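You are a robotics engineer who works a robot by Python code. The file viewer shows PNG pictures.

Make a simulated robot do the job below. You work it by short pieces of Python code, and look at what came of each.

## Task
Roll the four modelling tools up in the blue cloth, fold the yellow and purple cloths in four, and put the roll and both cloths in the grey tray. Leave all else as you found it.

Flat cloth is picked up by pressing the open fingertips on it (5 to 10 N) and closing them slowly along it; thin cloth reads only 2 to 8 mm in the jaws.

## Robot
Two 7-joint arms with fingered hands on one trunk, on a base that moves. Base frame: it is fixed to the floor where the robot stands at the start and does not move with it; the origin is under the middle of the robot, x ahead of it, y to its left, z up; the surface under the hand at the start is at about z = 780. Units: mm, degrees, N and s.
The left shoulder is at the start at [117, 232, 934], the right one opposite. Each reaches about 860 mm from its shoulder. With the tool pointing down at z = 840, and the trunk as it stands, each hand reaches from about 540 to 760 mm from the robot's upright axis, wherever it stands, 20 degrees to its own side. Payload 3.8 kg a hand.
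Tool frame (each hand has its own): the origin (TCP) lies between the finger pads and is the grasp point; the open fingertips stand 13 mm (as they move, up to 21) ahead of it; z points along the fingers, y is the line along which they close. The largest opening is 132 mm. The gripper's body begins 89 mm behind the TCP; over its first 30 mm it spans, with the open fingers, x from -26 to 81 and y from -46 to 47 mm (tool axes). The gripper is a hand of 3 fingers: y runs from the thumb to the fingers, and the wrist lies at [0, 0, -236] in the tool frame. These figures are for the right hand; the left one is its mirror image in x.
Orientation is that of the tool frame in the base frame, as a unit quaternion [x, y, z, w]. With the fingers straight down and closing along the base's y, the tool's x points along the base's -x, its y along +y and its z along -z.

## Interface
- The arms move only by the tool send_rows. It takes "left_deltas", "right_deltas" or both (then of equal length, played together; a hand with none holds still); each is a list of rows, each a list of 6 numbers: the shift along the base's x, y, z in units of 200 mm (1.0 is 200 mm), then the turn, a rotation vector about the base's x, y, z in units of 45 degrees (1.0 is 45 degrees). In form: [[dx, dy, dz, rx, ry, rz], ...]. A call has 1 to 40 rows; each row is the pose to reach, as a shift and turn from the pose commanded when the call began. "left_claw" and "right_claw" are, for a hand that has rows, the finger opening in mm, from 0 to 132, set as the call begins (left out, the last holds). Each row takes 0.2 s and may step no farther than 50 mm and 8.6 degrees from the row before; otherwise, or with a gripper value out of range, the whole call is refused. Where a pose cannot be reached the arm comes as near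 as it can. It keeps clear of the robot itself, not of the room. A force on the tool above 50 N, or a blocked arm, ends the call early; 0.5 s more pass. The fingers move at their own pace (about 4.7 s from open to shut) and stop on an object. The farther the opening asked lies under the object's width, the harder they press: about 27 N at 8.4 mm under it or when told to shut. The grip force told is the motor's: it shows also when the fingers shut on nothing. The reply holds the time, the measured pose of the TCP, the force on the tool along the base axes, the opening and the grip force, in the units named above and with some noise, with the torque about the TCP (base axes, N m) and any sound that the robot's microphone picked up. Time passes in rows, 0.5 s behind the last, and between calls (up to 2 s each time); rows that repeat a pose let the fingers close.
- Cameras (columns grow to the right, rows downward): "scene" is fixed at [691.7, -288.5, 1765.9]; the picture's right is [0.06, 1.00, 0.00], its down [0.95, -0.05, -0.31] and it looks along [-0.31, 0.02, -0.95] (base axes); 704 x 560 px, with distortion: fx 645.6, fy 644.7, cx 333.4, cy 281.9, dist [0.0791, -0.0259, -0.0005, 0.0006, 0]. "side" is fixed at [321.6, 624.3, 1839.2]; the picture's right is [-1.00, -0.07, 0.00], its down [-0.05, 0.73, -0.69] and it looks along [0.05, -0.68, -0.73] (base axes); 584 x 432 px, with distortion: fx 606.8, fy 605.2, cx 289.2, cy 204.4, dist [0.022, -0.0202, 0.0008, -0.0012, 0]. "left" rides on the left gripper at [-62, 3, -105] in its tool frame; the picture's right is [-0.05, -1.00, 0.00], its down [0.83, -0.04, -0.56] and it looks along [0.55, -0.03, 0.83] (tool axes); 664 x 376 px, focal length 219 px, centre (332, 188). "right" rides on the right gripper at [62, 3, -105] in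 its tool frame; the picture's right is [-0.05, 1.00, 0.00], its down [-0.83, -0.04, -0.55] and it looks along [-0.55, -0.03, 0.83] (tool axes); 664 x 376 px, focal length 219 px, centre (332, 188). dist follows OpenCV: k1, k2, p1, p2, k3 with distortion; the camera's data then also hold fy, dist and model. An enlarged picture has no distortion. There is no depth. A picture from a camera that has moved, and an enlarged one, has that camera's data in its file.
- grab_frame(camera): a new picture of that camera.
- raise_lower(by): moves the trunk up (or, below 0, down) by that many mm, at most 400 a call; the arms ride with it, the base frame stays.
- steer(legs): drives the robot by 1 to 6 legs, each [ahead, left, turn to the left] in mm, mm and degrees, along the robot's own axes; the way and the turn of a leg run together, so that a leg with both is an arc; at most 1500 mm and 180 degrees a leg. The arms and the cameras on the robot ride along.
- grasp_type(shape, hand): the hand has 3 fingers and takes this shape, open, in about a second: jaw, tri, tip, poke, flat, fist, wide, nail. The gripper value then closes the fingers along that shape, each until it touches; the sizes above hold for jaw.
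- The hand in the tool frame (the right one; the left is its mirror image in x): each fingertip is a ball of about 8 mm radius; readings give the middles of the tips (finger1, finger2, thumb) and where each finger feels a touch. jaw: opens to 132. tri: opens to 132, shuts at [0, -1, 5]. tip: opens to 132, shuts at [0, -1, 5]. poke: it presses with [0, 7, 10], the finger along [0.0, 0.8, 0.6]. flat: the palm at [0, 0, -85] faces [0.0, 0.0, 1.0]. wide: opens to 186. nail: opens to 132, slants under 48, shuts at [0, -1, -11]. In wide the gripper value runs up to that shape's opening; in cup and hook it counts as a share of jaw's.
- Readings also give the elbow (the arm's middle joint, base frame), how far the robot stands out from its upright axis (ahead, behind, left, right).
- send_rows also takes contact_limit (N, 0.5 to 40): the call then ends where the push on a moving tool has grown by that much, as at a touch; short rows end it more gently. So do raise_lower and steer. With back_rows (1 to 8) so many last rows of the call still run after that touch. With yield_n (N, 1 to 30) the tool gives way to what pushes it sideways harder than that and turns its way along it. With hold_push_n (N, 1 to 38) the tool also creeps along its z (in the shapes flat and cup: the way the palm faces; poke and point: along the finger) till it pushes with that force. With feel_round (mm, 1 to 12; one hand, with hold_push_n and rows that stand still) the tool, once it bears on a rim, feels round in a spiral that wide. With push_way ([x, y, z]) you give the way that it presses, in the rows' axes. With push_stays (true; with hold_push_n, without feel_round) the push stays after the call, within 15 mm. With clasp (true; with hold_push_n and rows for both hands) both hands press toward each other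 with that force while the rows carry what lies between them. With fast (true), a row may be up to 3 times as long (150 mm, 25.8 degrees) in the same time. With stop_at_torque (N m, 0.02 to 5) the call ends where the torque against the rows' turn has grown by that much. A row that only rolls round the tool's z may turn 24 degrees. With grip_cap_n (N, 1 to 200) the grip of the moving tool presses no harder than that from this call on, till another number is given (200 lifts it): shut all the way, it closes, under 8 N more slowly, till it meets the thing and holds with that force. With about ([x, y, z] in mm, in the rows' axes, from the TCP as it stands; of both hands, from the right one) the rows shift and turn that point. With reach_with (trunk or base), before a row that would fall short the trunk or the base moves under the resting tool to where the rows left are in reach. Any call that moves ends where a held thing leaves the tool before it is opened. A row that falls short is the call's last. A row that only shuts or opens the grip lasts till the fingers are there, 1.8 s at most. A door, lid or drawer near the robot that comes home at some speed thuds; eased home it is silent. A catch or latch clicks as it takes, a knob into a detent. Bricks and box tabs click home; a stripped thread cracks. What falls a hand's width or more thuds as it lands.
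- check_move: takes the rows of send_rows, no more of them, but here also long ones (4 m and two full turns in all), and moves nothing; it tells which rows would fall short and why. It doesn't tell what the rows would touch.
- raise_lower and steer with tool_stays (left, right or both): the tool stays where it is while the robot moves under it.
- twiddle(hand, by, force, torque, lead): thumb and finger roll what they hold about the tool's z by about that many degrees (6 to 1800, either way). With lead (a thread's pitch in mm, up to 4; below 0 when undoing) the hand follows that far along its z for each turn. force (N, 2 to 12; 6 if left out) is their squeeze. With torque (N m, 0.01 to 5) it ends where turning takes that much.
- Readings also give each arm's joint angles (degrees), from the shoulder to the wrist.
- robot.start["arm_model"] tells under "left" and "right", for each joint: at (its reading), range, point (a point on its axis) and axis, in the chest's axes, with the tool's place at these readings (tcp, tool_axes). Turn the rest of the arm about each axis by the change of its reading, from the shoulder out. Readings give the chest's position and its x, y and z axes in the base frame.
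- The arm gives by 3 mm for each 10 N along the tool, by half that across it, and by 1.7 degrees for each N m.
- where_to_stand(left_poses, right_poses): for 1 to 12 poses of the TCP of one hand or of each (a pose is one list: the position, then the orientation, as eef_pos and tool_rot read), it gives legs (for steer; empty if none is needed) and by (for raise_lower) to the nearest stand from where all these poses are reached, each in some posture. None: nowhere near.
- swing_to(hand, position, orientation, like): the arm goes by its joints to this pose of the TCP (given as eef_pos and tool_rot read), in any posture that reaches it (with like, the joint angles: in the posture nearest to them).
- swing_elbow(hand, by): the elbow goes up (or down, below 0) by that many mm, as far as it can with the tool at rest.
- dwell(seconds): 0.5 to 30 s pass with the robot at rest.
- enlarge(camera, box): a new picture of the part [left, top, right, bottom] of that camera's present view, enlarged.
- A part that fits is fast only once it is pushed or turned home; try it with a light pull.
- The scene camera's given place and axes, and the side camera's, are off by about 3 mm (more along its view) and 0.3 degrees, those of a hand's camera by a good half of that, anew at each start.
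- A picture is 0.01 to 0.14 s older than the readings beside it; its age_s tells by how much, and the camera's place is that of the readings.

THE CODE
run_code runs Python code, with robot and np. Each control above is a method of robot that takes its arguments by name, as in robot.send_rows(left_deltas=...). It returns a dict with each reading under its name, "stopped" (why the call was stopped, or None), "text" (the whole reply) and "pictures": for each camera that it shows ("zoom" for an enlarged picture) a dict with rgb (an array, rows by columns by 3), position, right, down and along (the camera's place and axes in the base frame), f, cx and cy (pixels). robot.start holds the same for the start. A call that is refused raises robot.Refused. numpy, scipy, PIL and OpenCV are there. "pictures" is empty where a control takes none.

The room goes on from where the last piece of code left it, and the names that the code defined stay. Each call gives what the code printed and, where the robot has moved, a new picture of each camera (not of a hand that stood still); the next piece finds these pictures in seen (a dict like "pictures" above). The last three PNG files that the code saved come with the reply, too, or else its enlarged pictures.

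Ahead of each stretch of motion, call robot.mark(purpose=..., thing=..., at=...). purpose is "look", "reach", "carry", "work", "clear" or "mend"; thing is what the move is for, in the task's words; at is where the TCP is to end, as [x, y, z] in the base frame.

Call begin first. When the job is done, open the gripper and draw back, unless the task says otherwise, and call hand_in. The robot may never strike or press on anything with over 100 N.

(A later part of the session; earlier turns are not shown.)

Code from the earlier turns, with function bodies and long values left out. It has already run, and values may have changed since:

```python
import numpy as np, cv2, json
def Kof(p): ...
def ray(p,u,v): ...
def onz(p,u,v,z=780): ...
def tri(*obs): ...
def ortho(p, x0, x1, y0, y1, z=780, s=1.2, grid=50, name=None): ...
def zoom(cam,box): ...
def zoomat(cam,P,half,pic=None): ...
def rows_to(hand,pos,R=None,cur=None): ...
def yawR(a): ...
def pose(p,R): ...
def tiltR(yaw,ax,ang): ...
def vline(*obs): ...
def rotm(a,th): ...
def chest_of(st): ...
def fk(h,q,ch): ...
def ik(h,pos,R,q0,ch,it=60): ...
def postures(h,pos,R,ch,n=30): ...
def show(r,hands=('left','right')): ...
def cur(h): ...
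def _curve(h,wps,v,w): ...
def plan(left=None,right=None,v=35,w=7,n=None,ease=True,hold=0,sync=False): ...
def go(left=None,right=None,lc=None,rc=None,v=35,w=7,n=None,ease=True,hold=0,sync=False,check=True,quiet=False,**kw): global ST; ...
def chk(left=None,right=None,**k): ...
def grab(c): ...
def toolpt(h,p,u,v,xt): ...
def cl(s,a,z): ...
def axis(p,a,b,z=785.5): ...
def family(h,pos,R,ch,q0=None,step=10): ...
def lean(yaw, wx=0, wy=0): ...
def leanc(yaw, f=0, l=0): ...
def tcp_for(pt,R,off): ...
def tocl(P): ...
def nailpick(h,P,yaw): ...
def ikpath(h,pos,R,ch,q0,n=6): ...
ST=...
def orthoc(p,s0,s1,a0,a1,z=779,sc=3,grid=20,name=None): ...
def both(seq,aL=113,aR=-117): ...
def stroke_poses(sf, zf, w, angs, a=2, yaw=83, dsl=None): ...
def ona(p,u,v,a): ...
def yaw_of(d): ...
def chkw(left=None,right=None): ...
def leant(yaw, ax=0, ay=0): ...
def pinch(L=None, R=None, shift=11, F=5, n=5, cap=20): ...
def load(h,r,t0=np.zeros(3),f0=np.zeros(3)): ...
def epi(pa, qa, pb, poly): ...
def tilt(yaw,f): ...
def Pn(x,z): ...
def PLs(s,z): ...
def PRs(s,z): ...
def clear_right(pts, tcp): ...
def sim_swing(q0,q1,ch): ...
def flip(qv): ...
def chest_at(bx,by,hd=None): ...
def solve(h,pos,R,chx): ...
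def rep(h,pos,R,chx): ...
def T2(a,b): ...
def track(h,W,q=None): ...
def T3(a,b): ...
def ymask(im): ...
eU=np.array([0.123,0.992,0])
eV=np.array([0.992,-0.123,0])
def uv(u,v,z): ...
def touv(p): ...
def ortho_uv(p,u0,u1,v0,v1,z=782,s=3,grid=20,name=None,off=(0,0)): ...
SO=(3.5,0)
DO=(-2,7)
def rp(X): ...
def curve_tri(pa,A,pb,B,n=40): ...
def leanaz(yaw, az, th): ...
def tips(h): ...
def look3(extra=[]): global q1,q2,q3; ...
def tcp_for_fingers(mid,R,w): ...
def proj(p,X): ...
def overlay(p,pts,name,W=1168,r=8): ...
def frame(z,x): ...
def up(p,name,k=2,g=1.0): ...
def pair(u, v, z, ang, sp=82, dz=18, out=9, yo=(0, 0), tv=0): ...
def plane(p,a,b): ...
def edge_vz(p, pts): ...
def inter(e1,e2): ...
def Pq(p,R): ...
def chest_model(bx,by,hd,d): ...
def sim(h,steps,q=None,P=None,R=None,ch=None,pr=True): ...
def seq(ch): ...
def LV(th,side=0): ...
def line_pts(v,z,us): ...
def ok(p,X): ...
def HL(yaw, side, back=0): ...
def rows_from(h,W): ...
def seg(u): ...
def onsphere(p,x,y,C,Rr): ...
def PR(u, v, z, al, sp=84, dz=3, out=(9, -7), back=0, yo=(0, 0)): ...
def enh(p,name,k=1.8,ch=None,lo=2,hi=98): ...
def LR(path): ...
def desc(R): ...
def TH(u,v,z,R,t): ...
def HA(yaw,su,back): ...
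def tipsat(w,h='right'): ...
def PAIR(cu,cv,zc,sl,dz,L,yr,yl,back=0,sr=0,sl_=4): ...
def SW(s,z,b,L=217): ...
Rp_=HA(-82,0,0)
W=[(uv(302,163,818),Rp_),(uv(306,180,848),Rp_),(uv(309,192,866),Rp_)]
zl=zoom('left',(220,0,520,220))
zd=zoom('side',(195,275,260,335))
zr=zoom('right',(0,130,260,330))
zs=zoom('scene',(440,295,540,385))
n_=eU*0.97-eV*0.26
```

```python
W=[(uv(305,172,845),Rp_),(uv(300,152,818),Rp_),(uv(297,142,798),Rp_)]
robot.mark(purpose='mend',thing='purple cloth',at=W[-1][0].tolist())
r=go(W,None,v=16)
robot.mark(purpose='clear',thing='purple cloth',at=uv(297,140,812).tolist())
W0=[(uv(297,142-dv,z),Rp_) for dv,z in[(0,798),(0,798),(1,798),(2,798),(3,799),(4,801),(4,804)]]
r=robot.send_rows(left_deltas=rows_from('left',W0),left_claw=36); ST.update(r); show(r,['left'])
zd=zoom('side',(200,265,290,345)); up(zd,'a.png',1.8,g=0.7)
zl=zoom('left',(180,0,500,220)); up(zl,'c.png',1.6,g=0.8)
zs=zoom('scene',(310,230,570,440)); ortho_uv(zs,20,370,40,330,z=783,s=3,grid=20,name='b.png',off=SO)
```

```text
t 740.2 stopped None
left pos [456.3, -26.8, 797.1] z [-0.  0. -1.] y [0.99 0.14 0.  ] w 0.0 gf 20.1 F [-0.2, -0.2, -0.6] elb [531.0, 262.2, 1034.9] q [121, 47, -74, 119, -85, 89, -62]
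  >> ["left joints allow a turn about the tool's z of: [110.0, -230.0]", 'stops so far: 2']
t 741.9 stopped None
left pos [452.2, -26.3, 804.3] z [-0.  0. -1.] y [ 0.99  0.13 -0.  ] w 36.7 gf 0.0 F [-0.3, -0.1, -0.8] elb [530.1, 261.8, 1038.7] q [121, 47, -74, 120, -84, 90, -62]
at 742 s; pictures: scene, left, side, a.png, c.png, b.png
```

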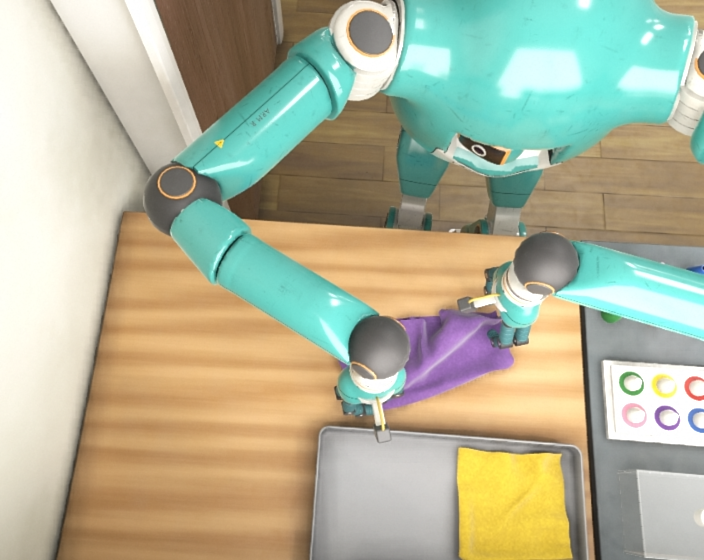

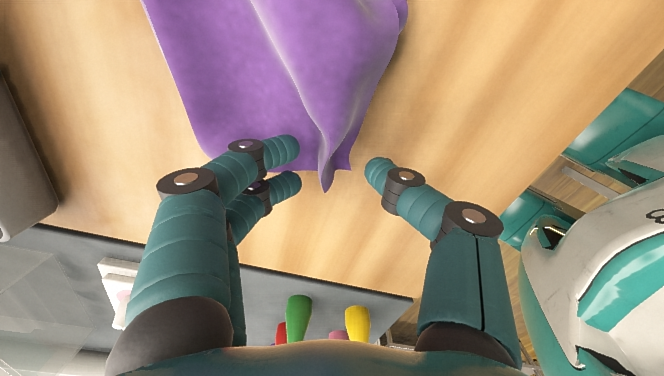

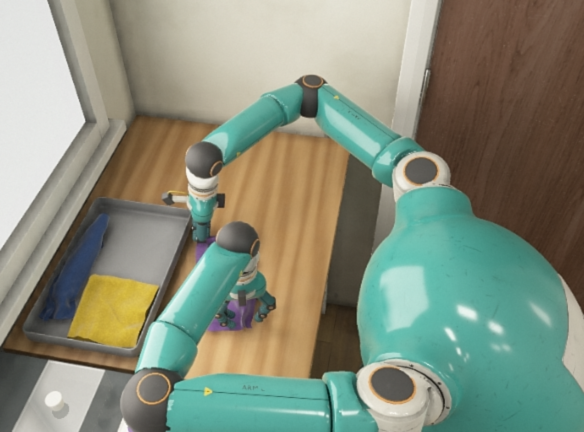

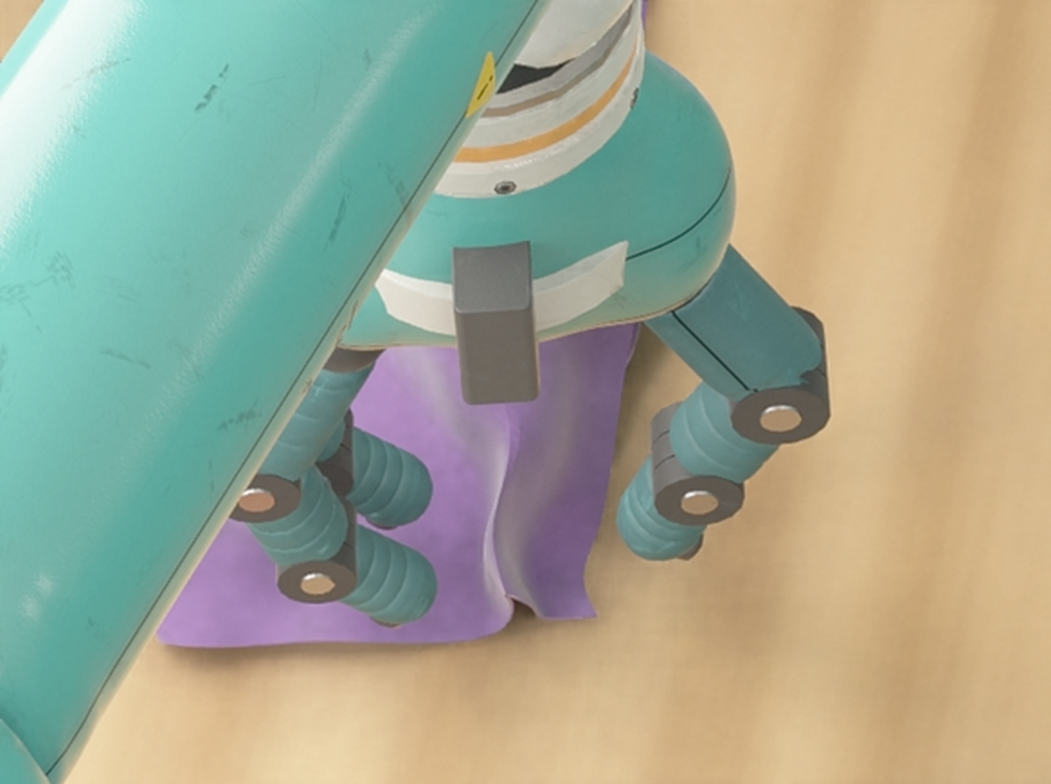

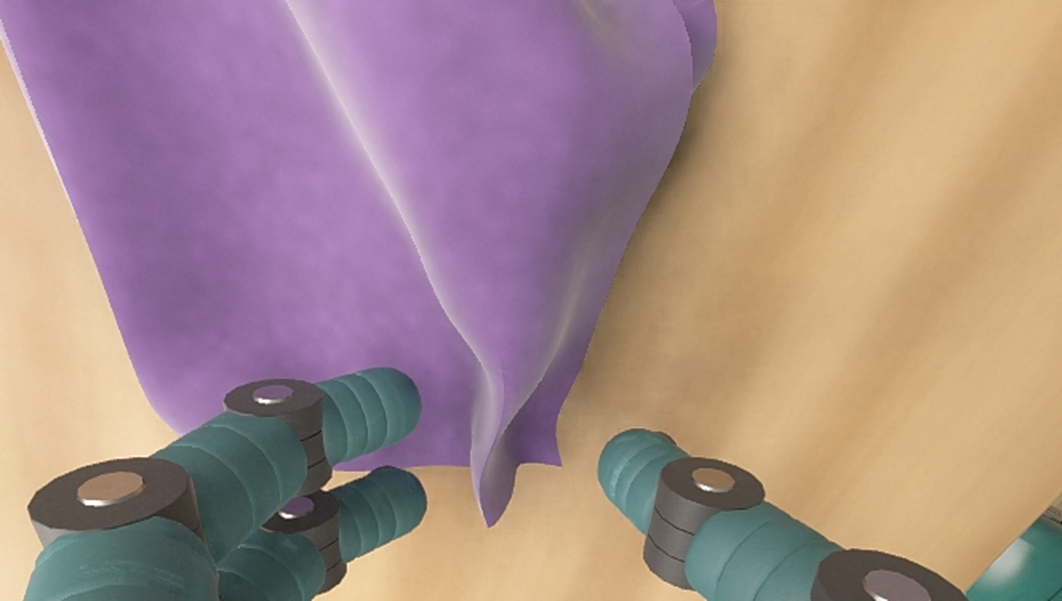

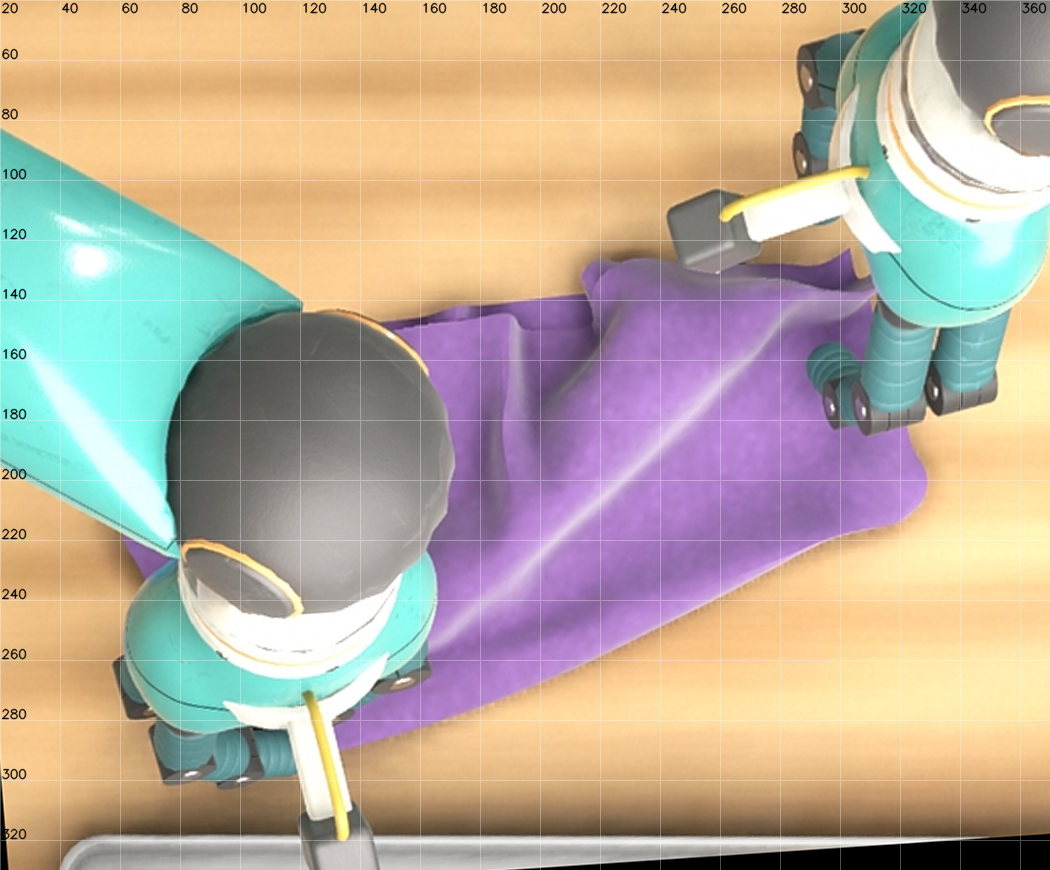

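```python
zd=zoom('side',(225,312,260,338)); up(zd,'a.png',2.0,g=0.55)
zl=zoom('left',(285,130,385,205)); up(zl,'c.png',1.6,g=0.75)
```

```text
at 742 s; pictures: a.png, c.png
```

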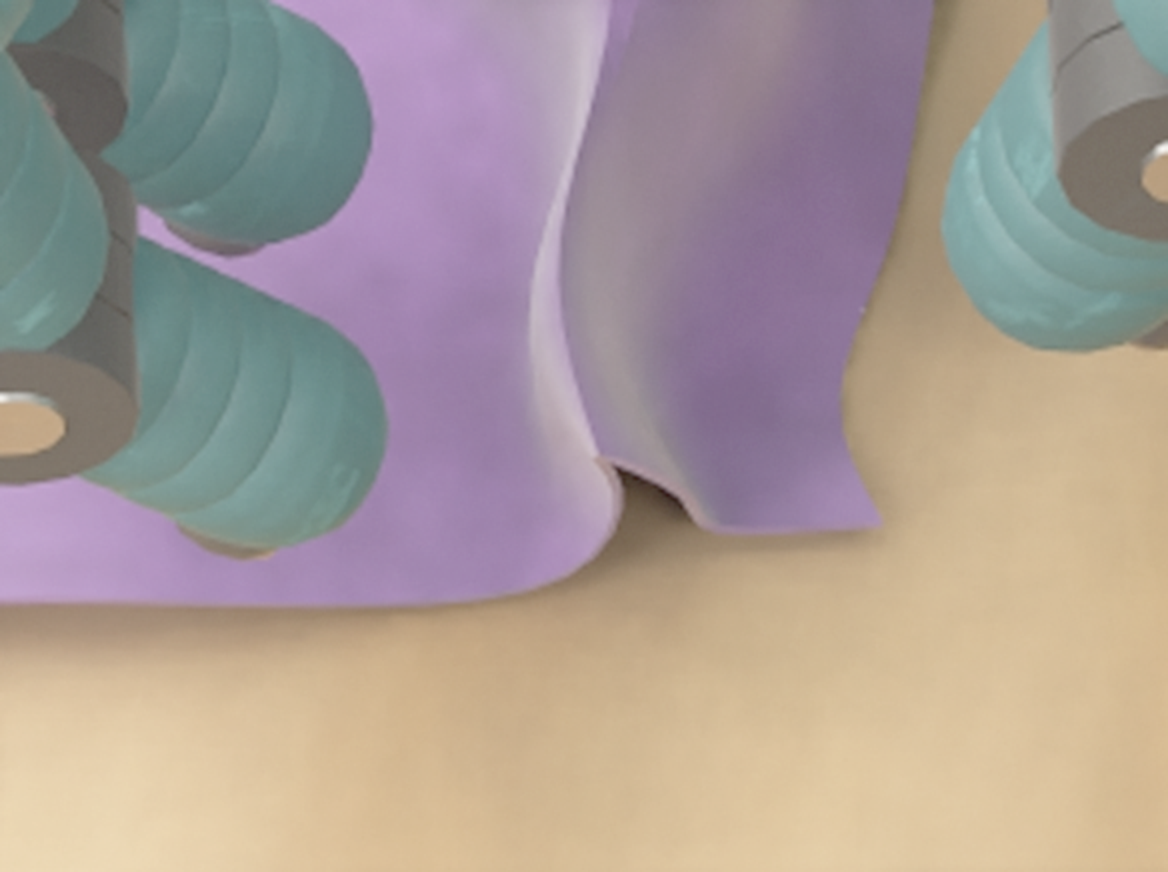

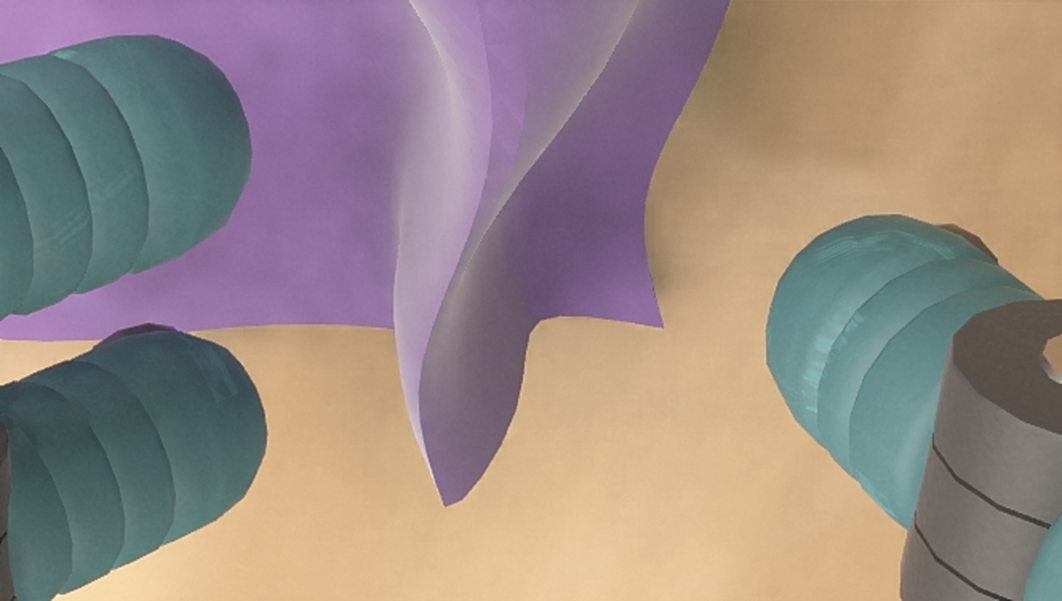

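```python
zd_c=dict(zd); zd_c['position']=np.array(zd['position'])+[DO[0],DO[1],0]
for nm,a,b in [('tip',(448,505),(598,458)),('corner',(663,326),(882,522)),('foot',(540,320),(710,530))]:
    print(nm,rp(tri((zl,a[0]/1.6,a[1]/1.6),(zd_c,b[0]/2,b[1]/2))))
print([ (touv(t).round(0).tolist(),round(t[2])) for t in tips('left')])
print([ (z,touv(onz(zl,448/1.6,505/1.6,z)).round().tolist()) for z in (795,800,805,810)])
```

```text
tip ([313.0, 137.0], np.float64(798.4), [0.9, 0.9])
corner ([302.0, 121.0], np.float64(779.3), [0.7, 0.7])
foot ([305.0, 132.0], np.float64(779.4), [1.2, 1.2])
[([292.0, 166.0], 799), ([316.0, 159.0], 800), ([290.0, 110.0], 801)]
[(795, [315.0, 136.0]), (800, [311.0, 136.0]), (805, [308.0, 137.0]), (810, [304.0, 138.0])]
at 742 s; pictures: none, as the robot has not moved
```

```python
W=[(uv(u_,v_,z),Rp_) for u_,v_,z in[(301,138,804),(306,138,804),(309,137.5,802),(309.5,137.5,799),(309.5,137.5,796.5)]]+[(uv(309.5,137.5,795.5),Rp_)]*6
robot.mark(purpose='mend',thing='purple cloth',at=W[-1][0].tolist())
r=robot.send_rows(left_deltas=rows_from('left',W),left_claw=0,grip_cap_n=20); ST.update(r); show(r,['left']); print(ST['left_fingertips'])
zd=zoom('side',(205,285,275,345)); up(zd,'a.png',1.8,g=0.65)
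zl=zoom('left',(250,90,420,210)); up(zl,'c.png',1.6,g=0.75)
```

```text
t 744.3 stopped None
left pos [453.5, -13.8, 795.6] z [-0.   -0.01 -1.  ] y [ 0.99  0.14 -0.  ] w 0.0 gf 20.2 F [-0.4, -0.2, -0.2] elb [529.9, 276.9, 1033.1] q [120, 49, -74, 122, -86, 89, -61]
[[-11.5, 6.1, 7.5], [12.1, -0.7, 3.9], [-0.3, -3.1, 4.2]]
at 745 s; pictures: scene, left, side, a.png, c.png
```

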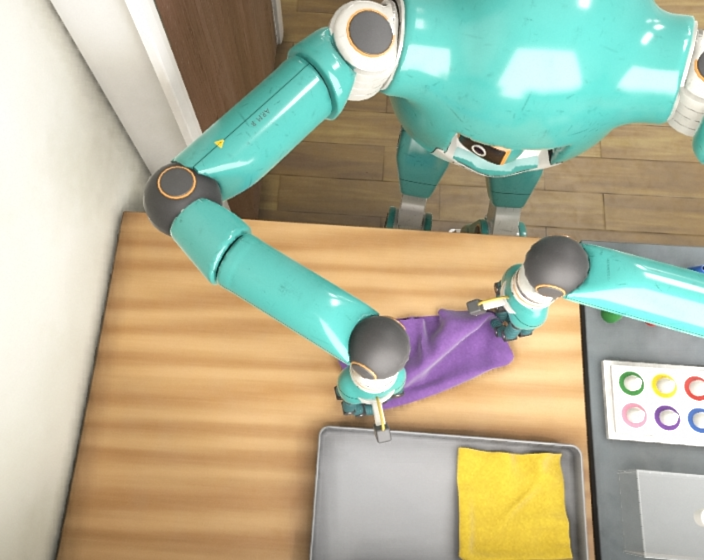

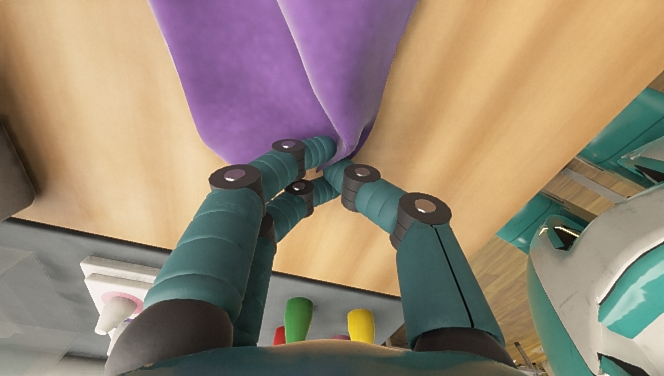

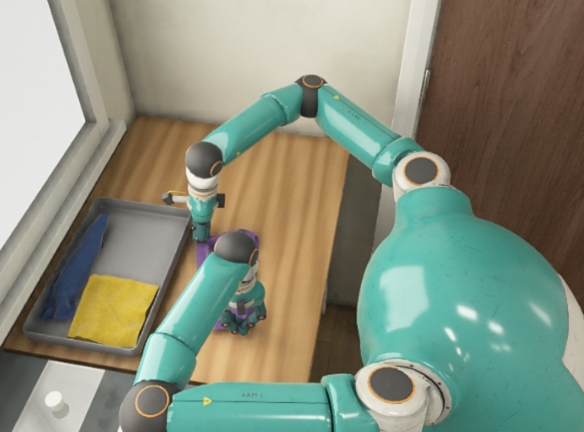

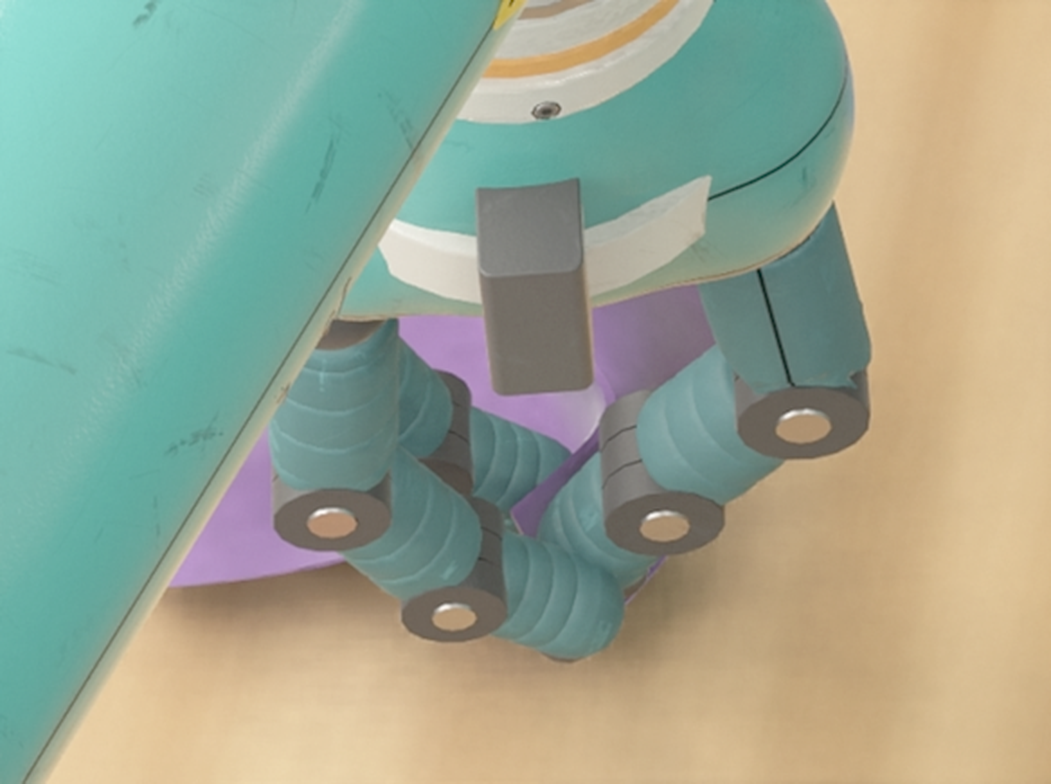

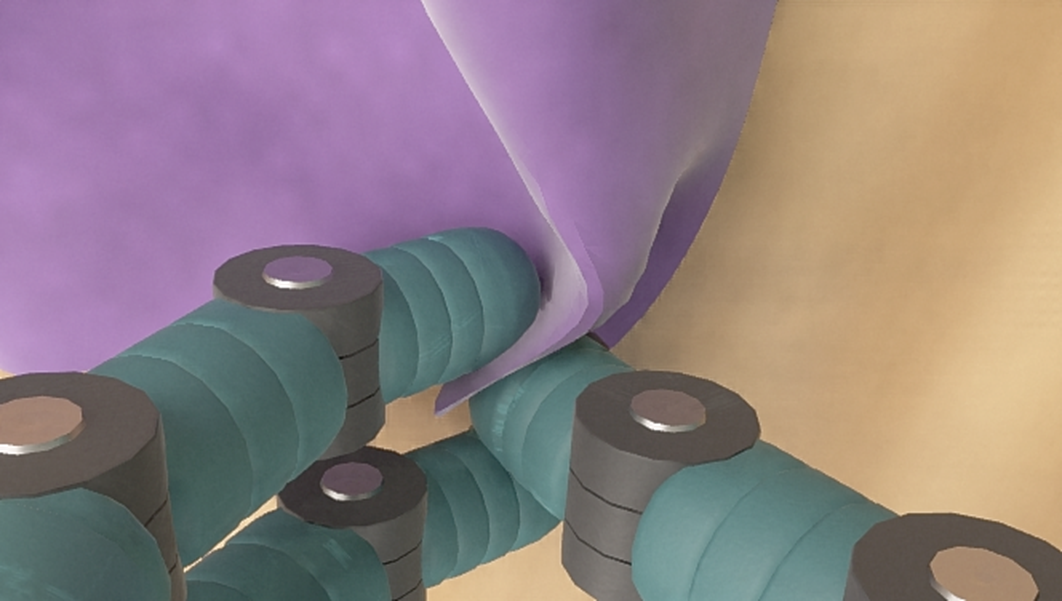

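```python
W=[(uv(308,146,822),Rp_),(uv(310,164,855),Rp_),(uv(312,180,878),Rp_)]
robot.mark(purpose='mend',thing='purple cloth',at=W[-1][0].tolist())
r=go(W,None,v=16); print(ST['left_fingertips'])
zs=zoom('scene',(310,230,570,440)); ortho_uv(zs,20,370,40,330,z=783,s=3,grid=20,name='b.png',off=SO)
zd=zoom('side',(190,260,280,345)); up(zd,'a.png',1.8,g=0.65)
zl=zoom('left',(220,0,520,220)); up(zl,'c.png',1.6,g=0.8)
```

```text
t 746.4 stopped None
left pos [495.7, -16.8, 878.2] z [-0.  0. -1.] y [ 0.99  0.14 -0.  ] w 0.0 gf 20.0 F [-0.4, -0.2, -0.9] elb [522.9, 278.0, 1077.0] q [127, 51, -69, 111, -76, 96, -71]
  >> ["left joints allow a turn about the tool's z of: [100.0, -250.0]", 'stops so far: 2']
[[-11.5, 6.1, 7.5], [12.1, -0.7, 3.9], [-0.3, -3.1, 4.2]]
at 746 s; pictures: scene, left, side, b.png, a.png, c.png
```

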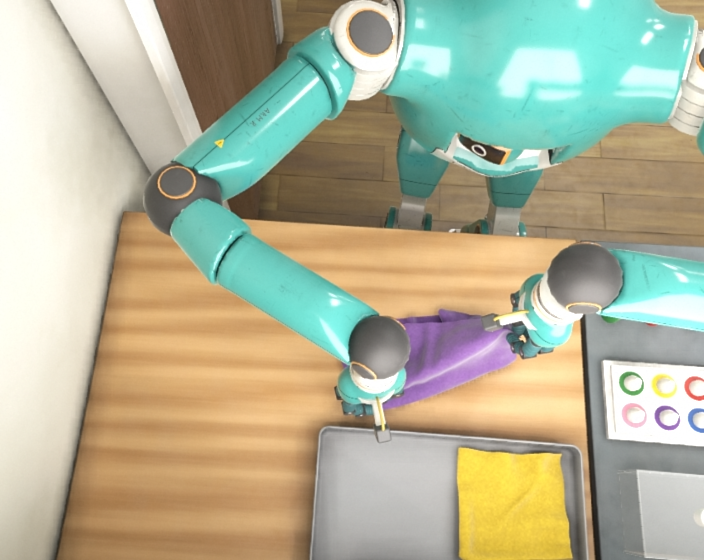

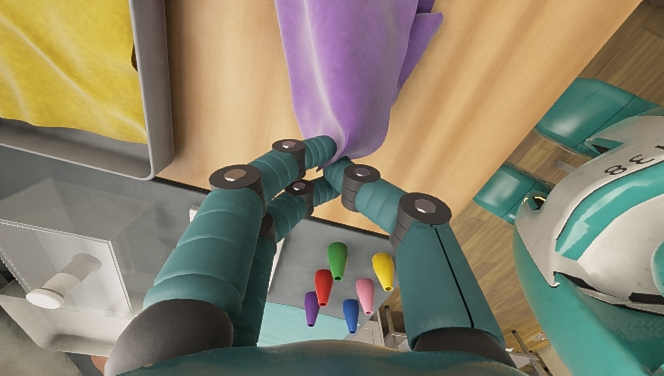

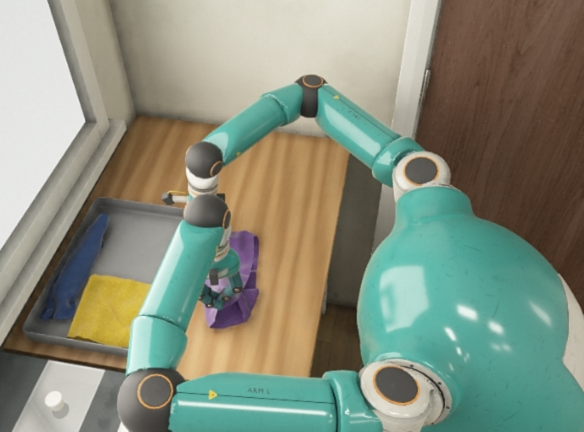

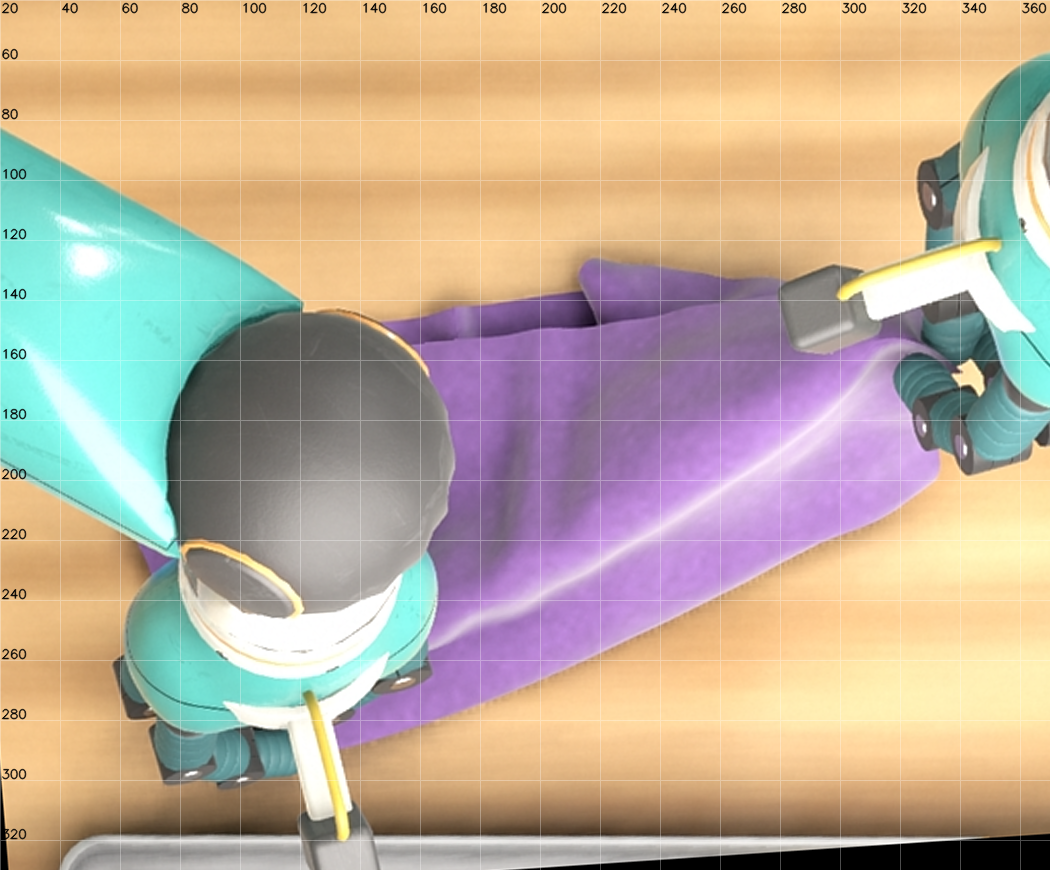

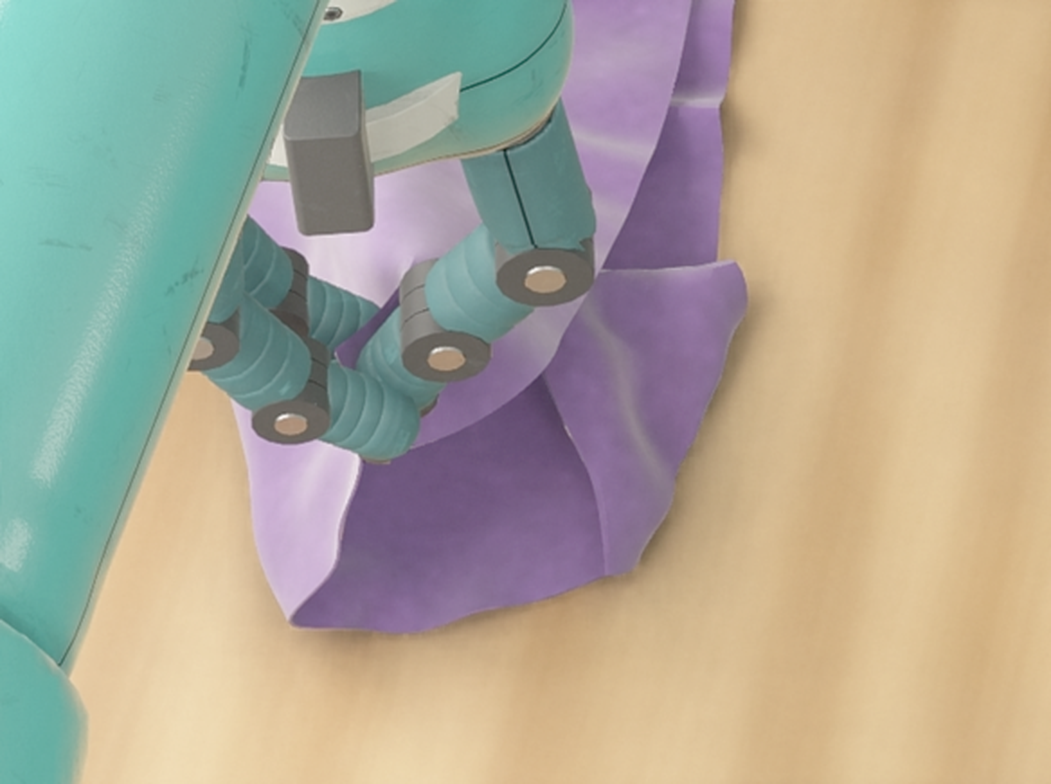

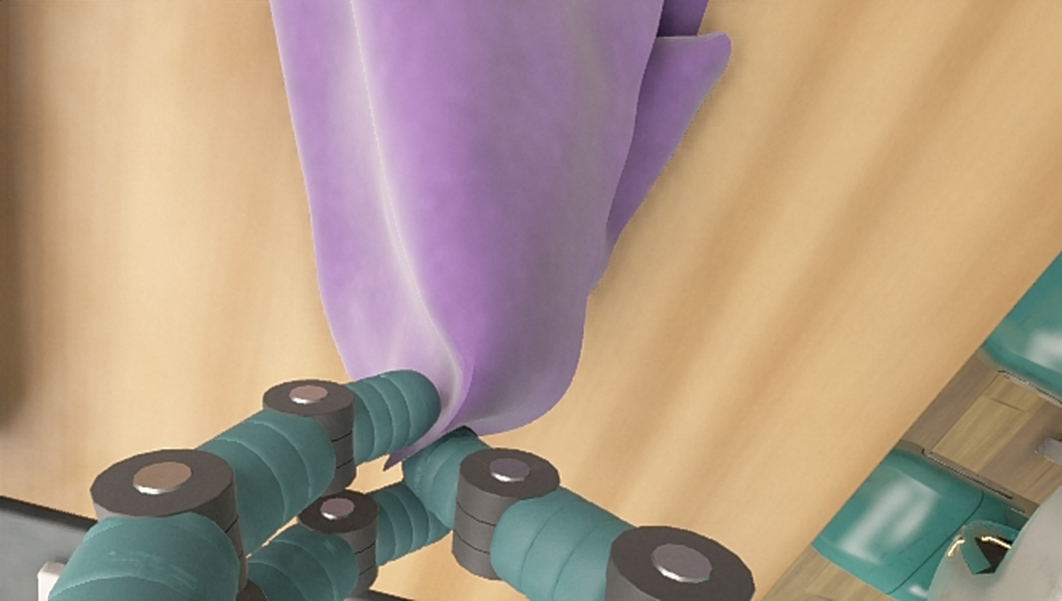

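```python
pr,Rr=cur('right'); pl,Rl=cur('left')
W0=[(pr+[0,0,dz],Rr) for dz in(0,0,0,1,3,8)]
robot.mark(purpose='clear',thing='purple cloth',at=W0[-1][0].tolist())
r=robot.send_rows(right_deltas=rows_from('right',W0),right_claw=36); ST.update(r); show(r,['right'])
WR=[(uv(106,279,842),HA(186,0,5)),(uv(108,235,866),HA(150,-4,0)),(uv(135,150,862),HA(100,-12,-6))]
WL=[(uv(314,186,878),Rl),(uv(324,215,872),HA(-82,6,0)),(uv(333,248,850),HA(-82,12,0))]
track('right',WR); track('left',WL)
robot.mark(purpose='mend',thing='purple cloth',at=WR[-1][0].tolist())
r=go(WL,WR,v=20,w=7.5,sync=True); print(ST['left_fingertips'])
zs=zoom('scene',(310,230,570,440)); ortho_uv(zs,20,370,40,330,z=783,s=3,grid=20,name='b.png',off=SO)
zd=zoom('side',(170,210,310,345)); up(zd,'a.png',1.8,g=0.7)
zr=zoom('right',(150,130,520,376)); up(zr,'c.png',1.6,g=0.8)
```

```text
t 748.7 stopped None
right pos [571.2, -231.2, 813.4] z [ 0.12 -0.01 -0.99] y [ 0.13 -0.99  0.02] w 36.7 gf 0.1 F [-0.3, 0.3, -0.8] elb [344.0, -451.9, 1037.0] q [114, 67, -70, 105, -90, 88, -44]
r [ 569. -233.  842.] err 0.1 [117, 67, -69, 103, -86, 92, -43] elb [ 346. -449. 1050.] clr 152
r [ 525. -226.  866.] err 0.0 [118, 71, -67, 108, -77, 93, -6] elb [ 327. -464. 1062.] clr 136
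r [ 444. -189.  862.] err 0.0 [118, 78, -68, 122, -66, 84, 51] elb [ 294. -486. 1069.] clr 108
l [502. -15. 878.] err 0.0 [127, 51, -69, 110, -76, 96, -72] elb [ 523.  280. 1076.] 
l [532.  -9. 872.] err 0.0 [123, 56, -67, 109, -78, 91, -79] elb [ 520.  311. 1062.] 
l [566.  -4. 850.] err 0.0 [117, 60, -66, 106, -80, 85, -87] elb [ 517.  336. 1041.] 
t 752.2 stopped None
left pos [565.7, -4.0, 850.2] z [-0.02 -0.2  -0.98] y [ 0.99  0.13 -0.04] w 0.0 gf 20.3 F [-0.5, 0.0, -0.6] elb [516.9, 335.1, 1039.8] q [117, 60, -66, 107, -81, 86, -87]
right pos [444.2, -187.7, 861.9] z [-0.08  0.22 -0.97] y [-0.98 -0.18  0.04] w 36.7 gf 0.0 F [-0.1, 0.1, -0.6] elb [295.9, -486.1, 1067.1] q [117, 78, -67, 122, -66, 85, 51]
  >> ["left joints allow a turn about the tool's z of: [80.0, -260.0]", "right joints allow a turn about the tool's z of: [120.0, -230.0]", 'stops so far: 2']
[[-11.5, 6.1, 7.5], [12.1, -0.7, 3.9], [-0.3, -3.1, 4.2]]
at 752 s; pictures: scene, right, left, side, b.png, a.png, c.png
```

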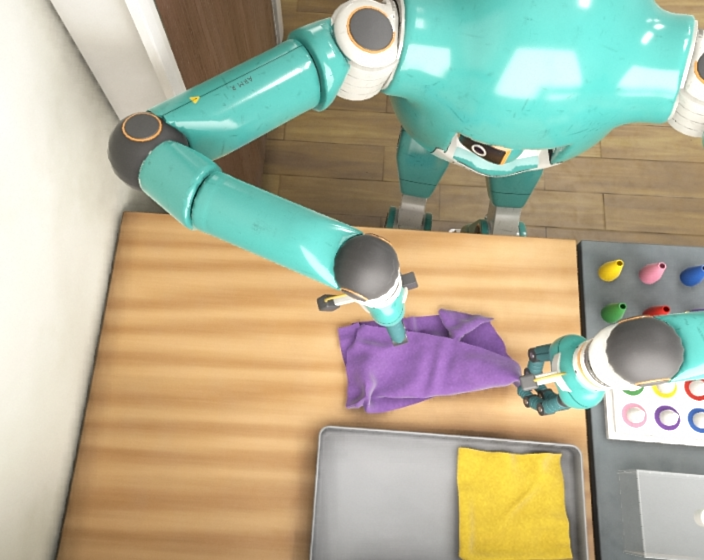

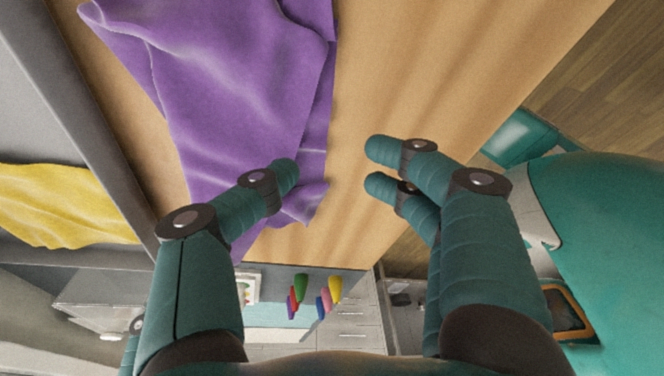

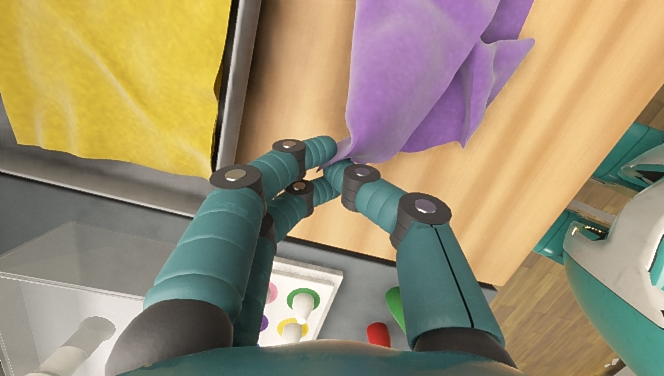

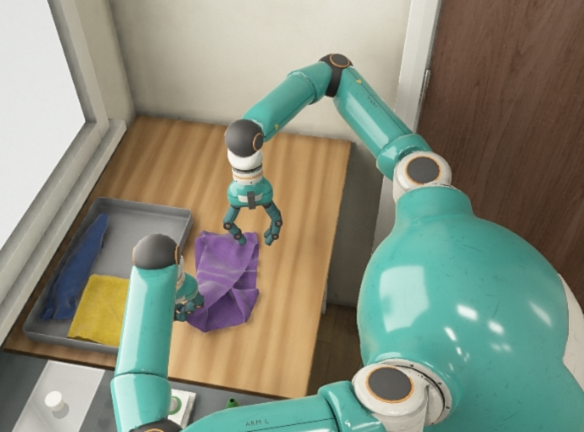

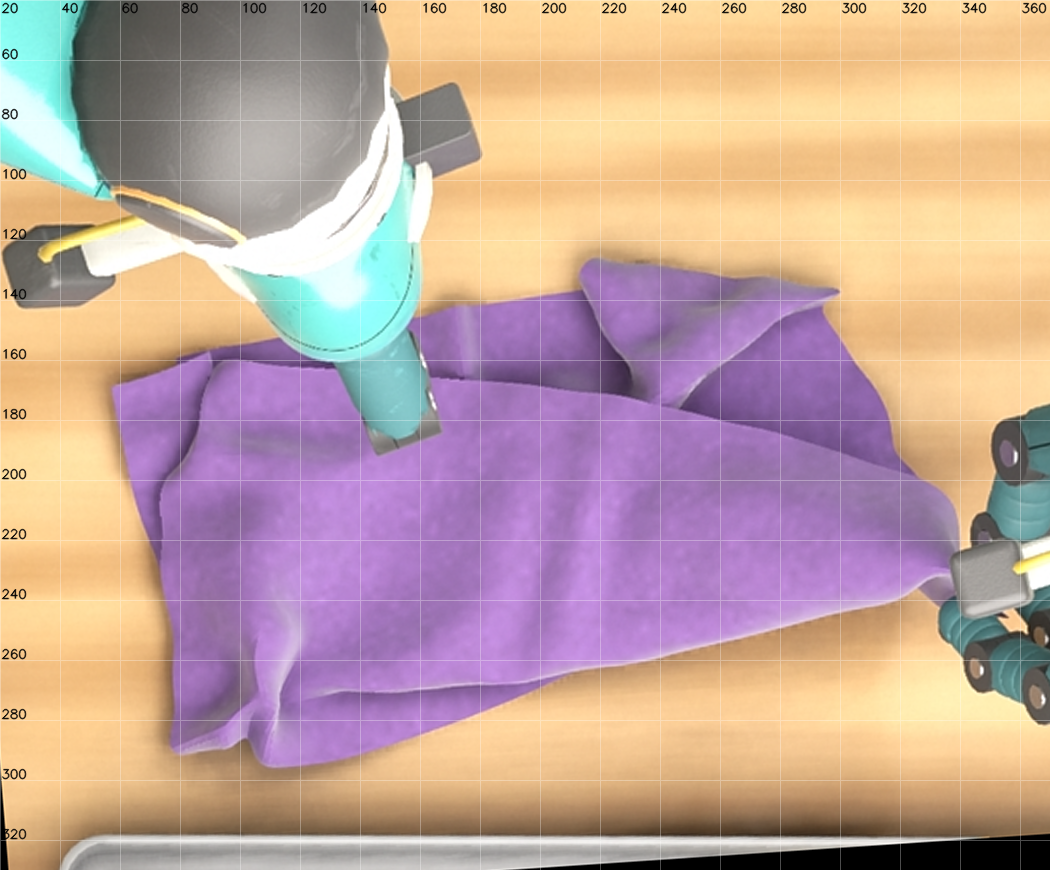

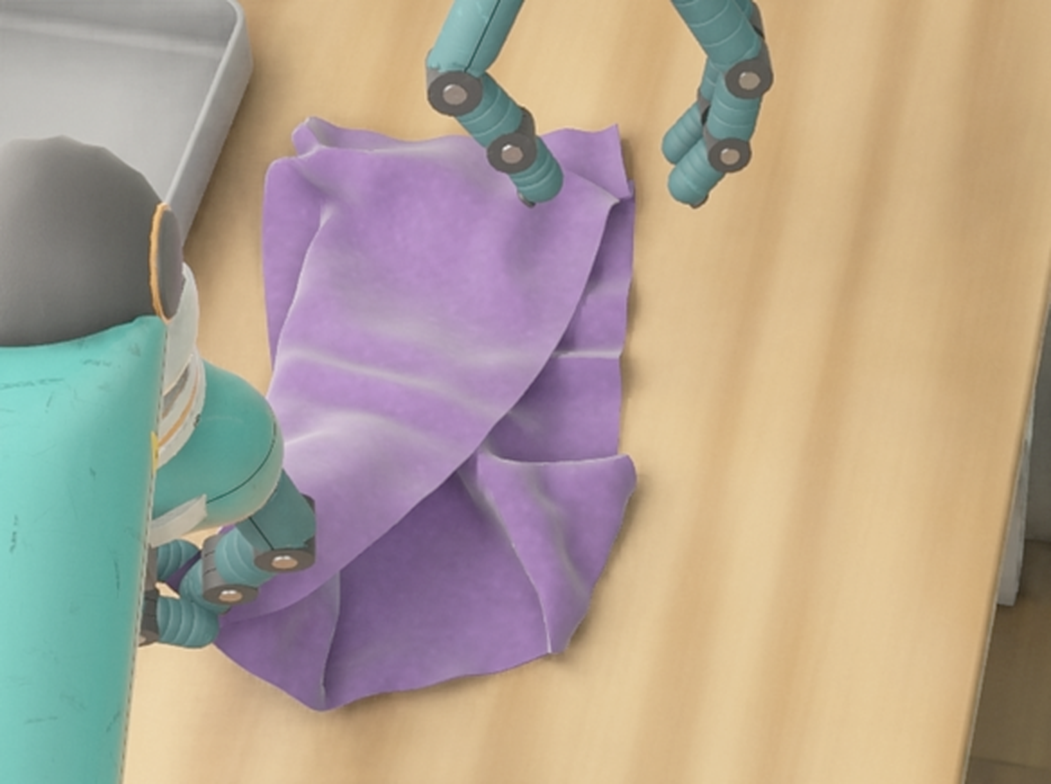

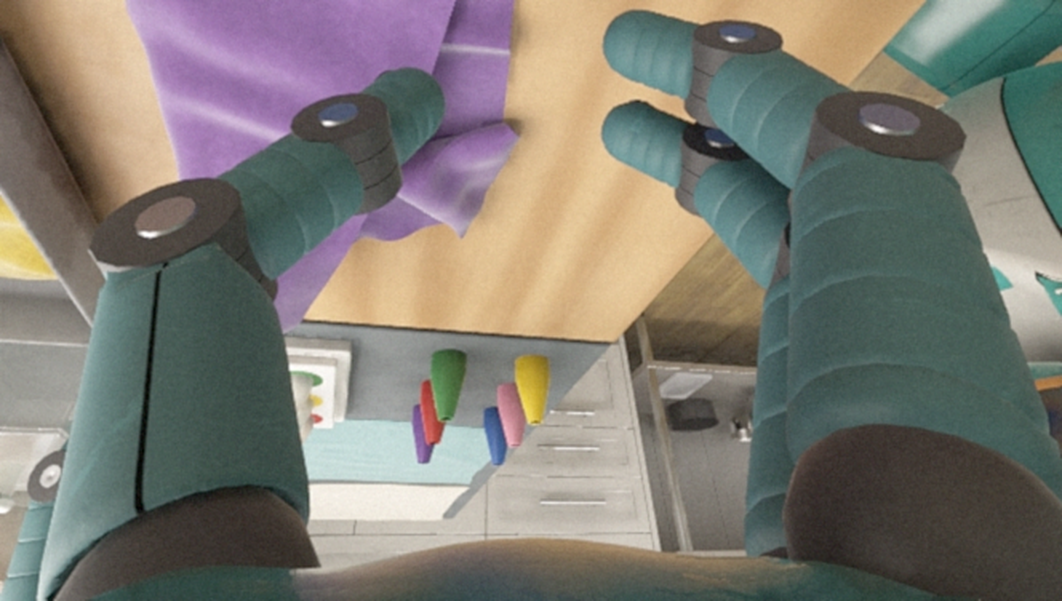

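```python
zl=zoom('left',(420,10,560,160)); up(zl,'c.png',1.7,g=0.75)
zs=zoom('scene',(425,295,515,365)); up(zs,'b.png',1.5,g=0.85)
zd=zoom('side',(215,280,270,330)); up(zd,'a.png',1.8,g=0.65)
```

```text
at 752 s; pictures: c.png, b.png, a.png
```

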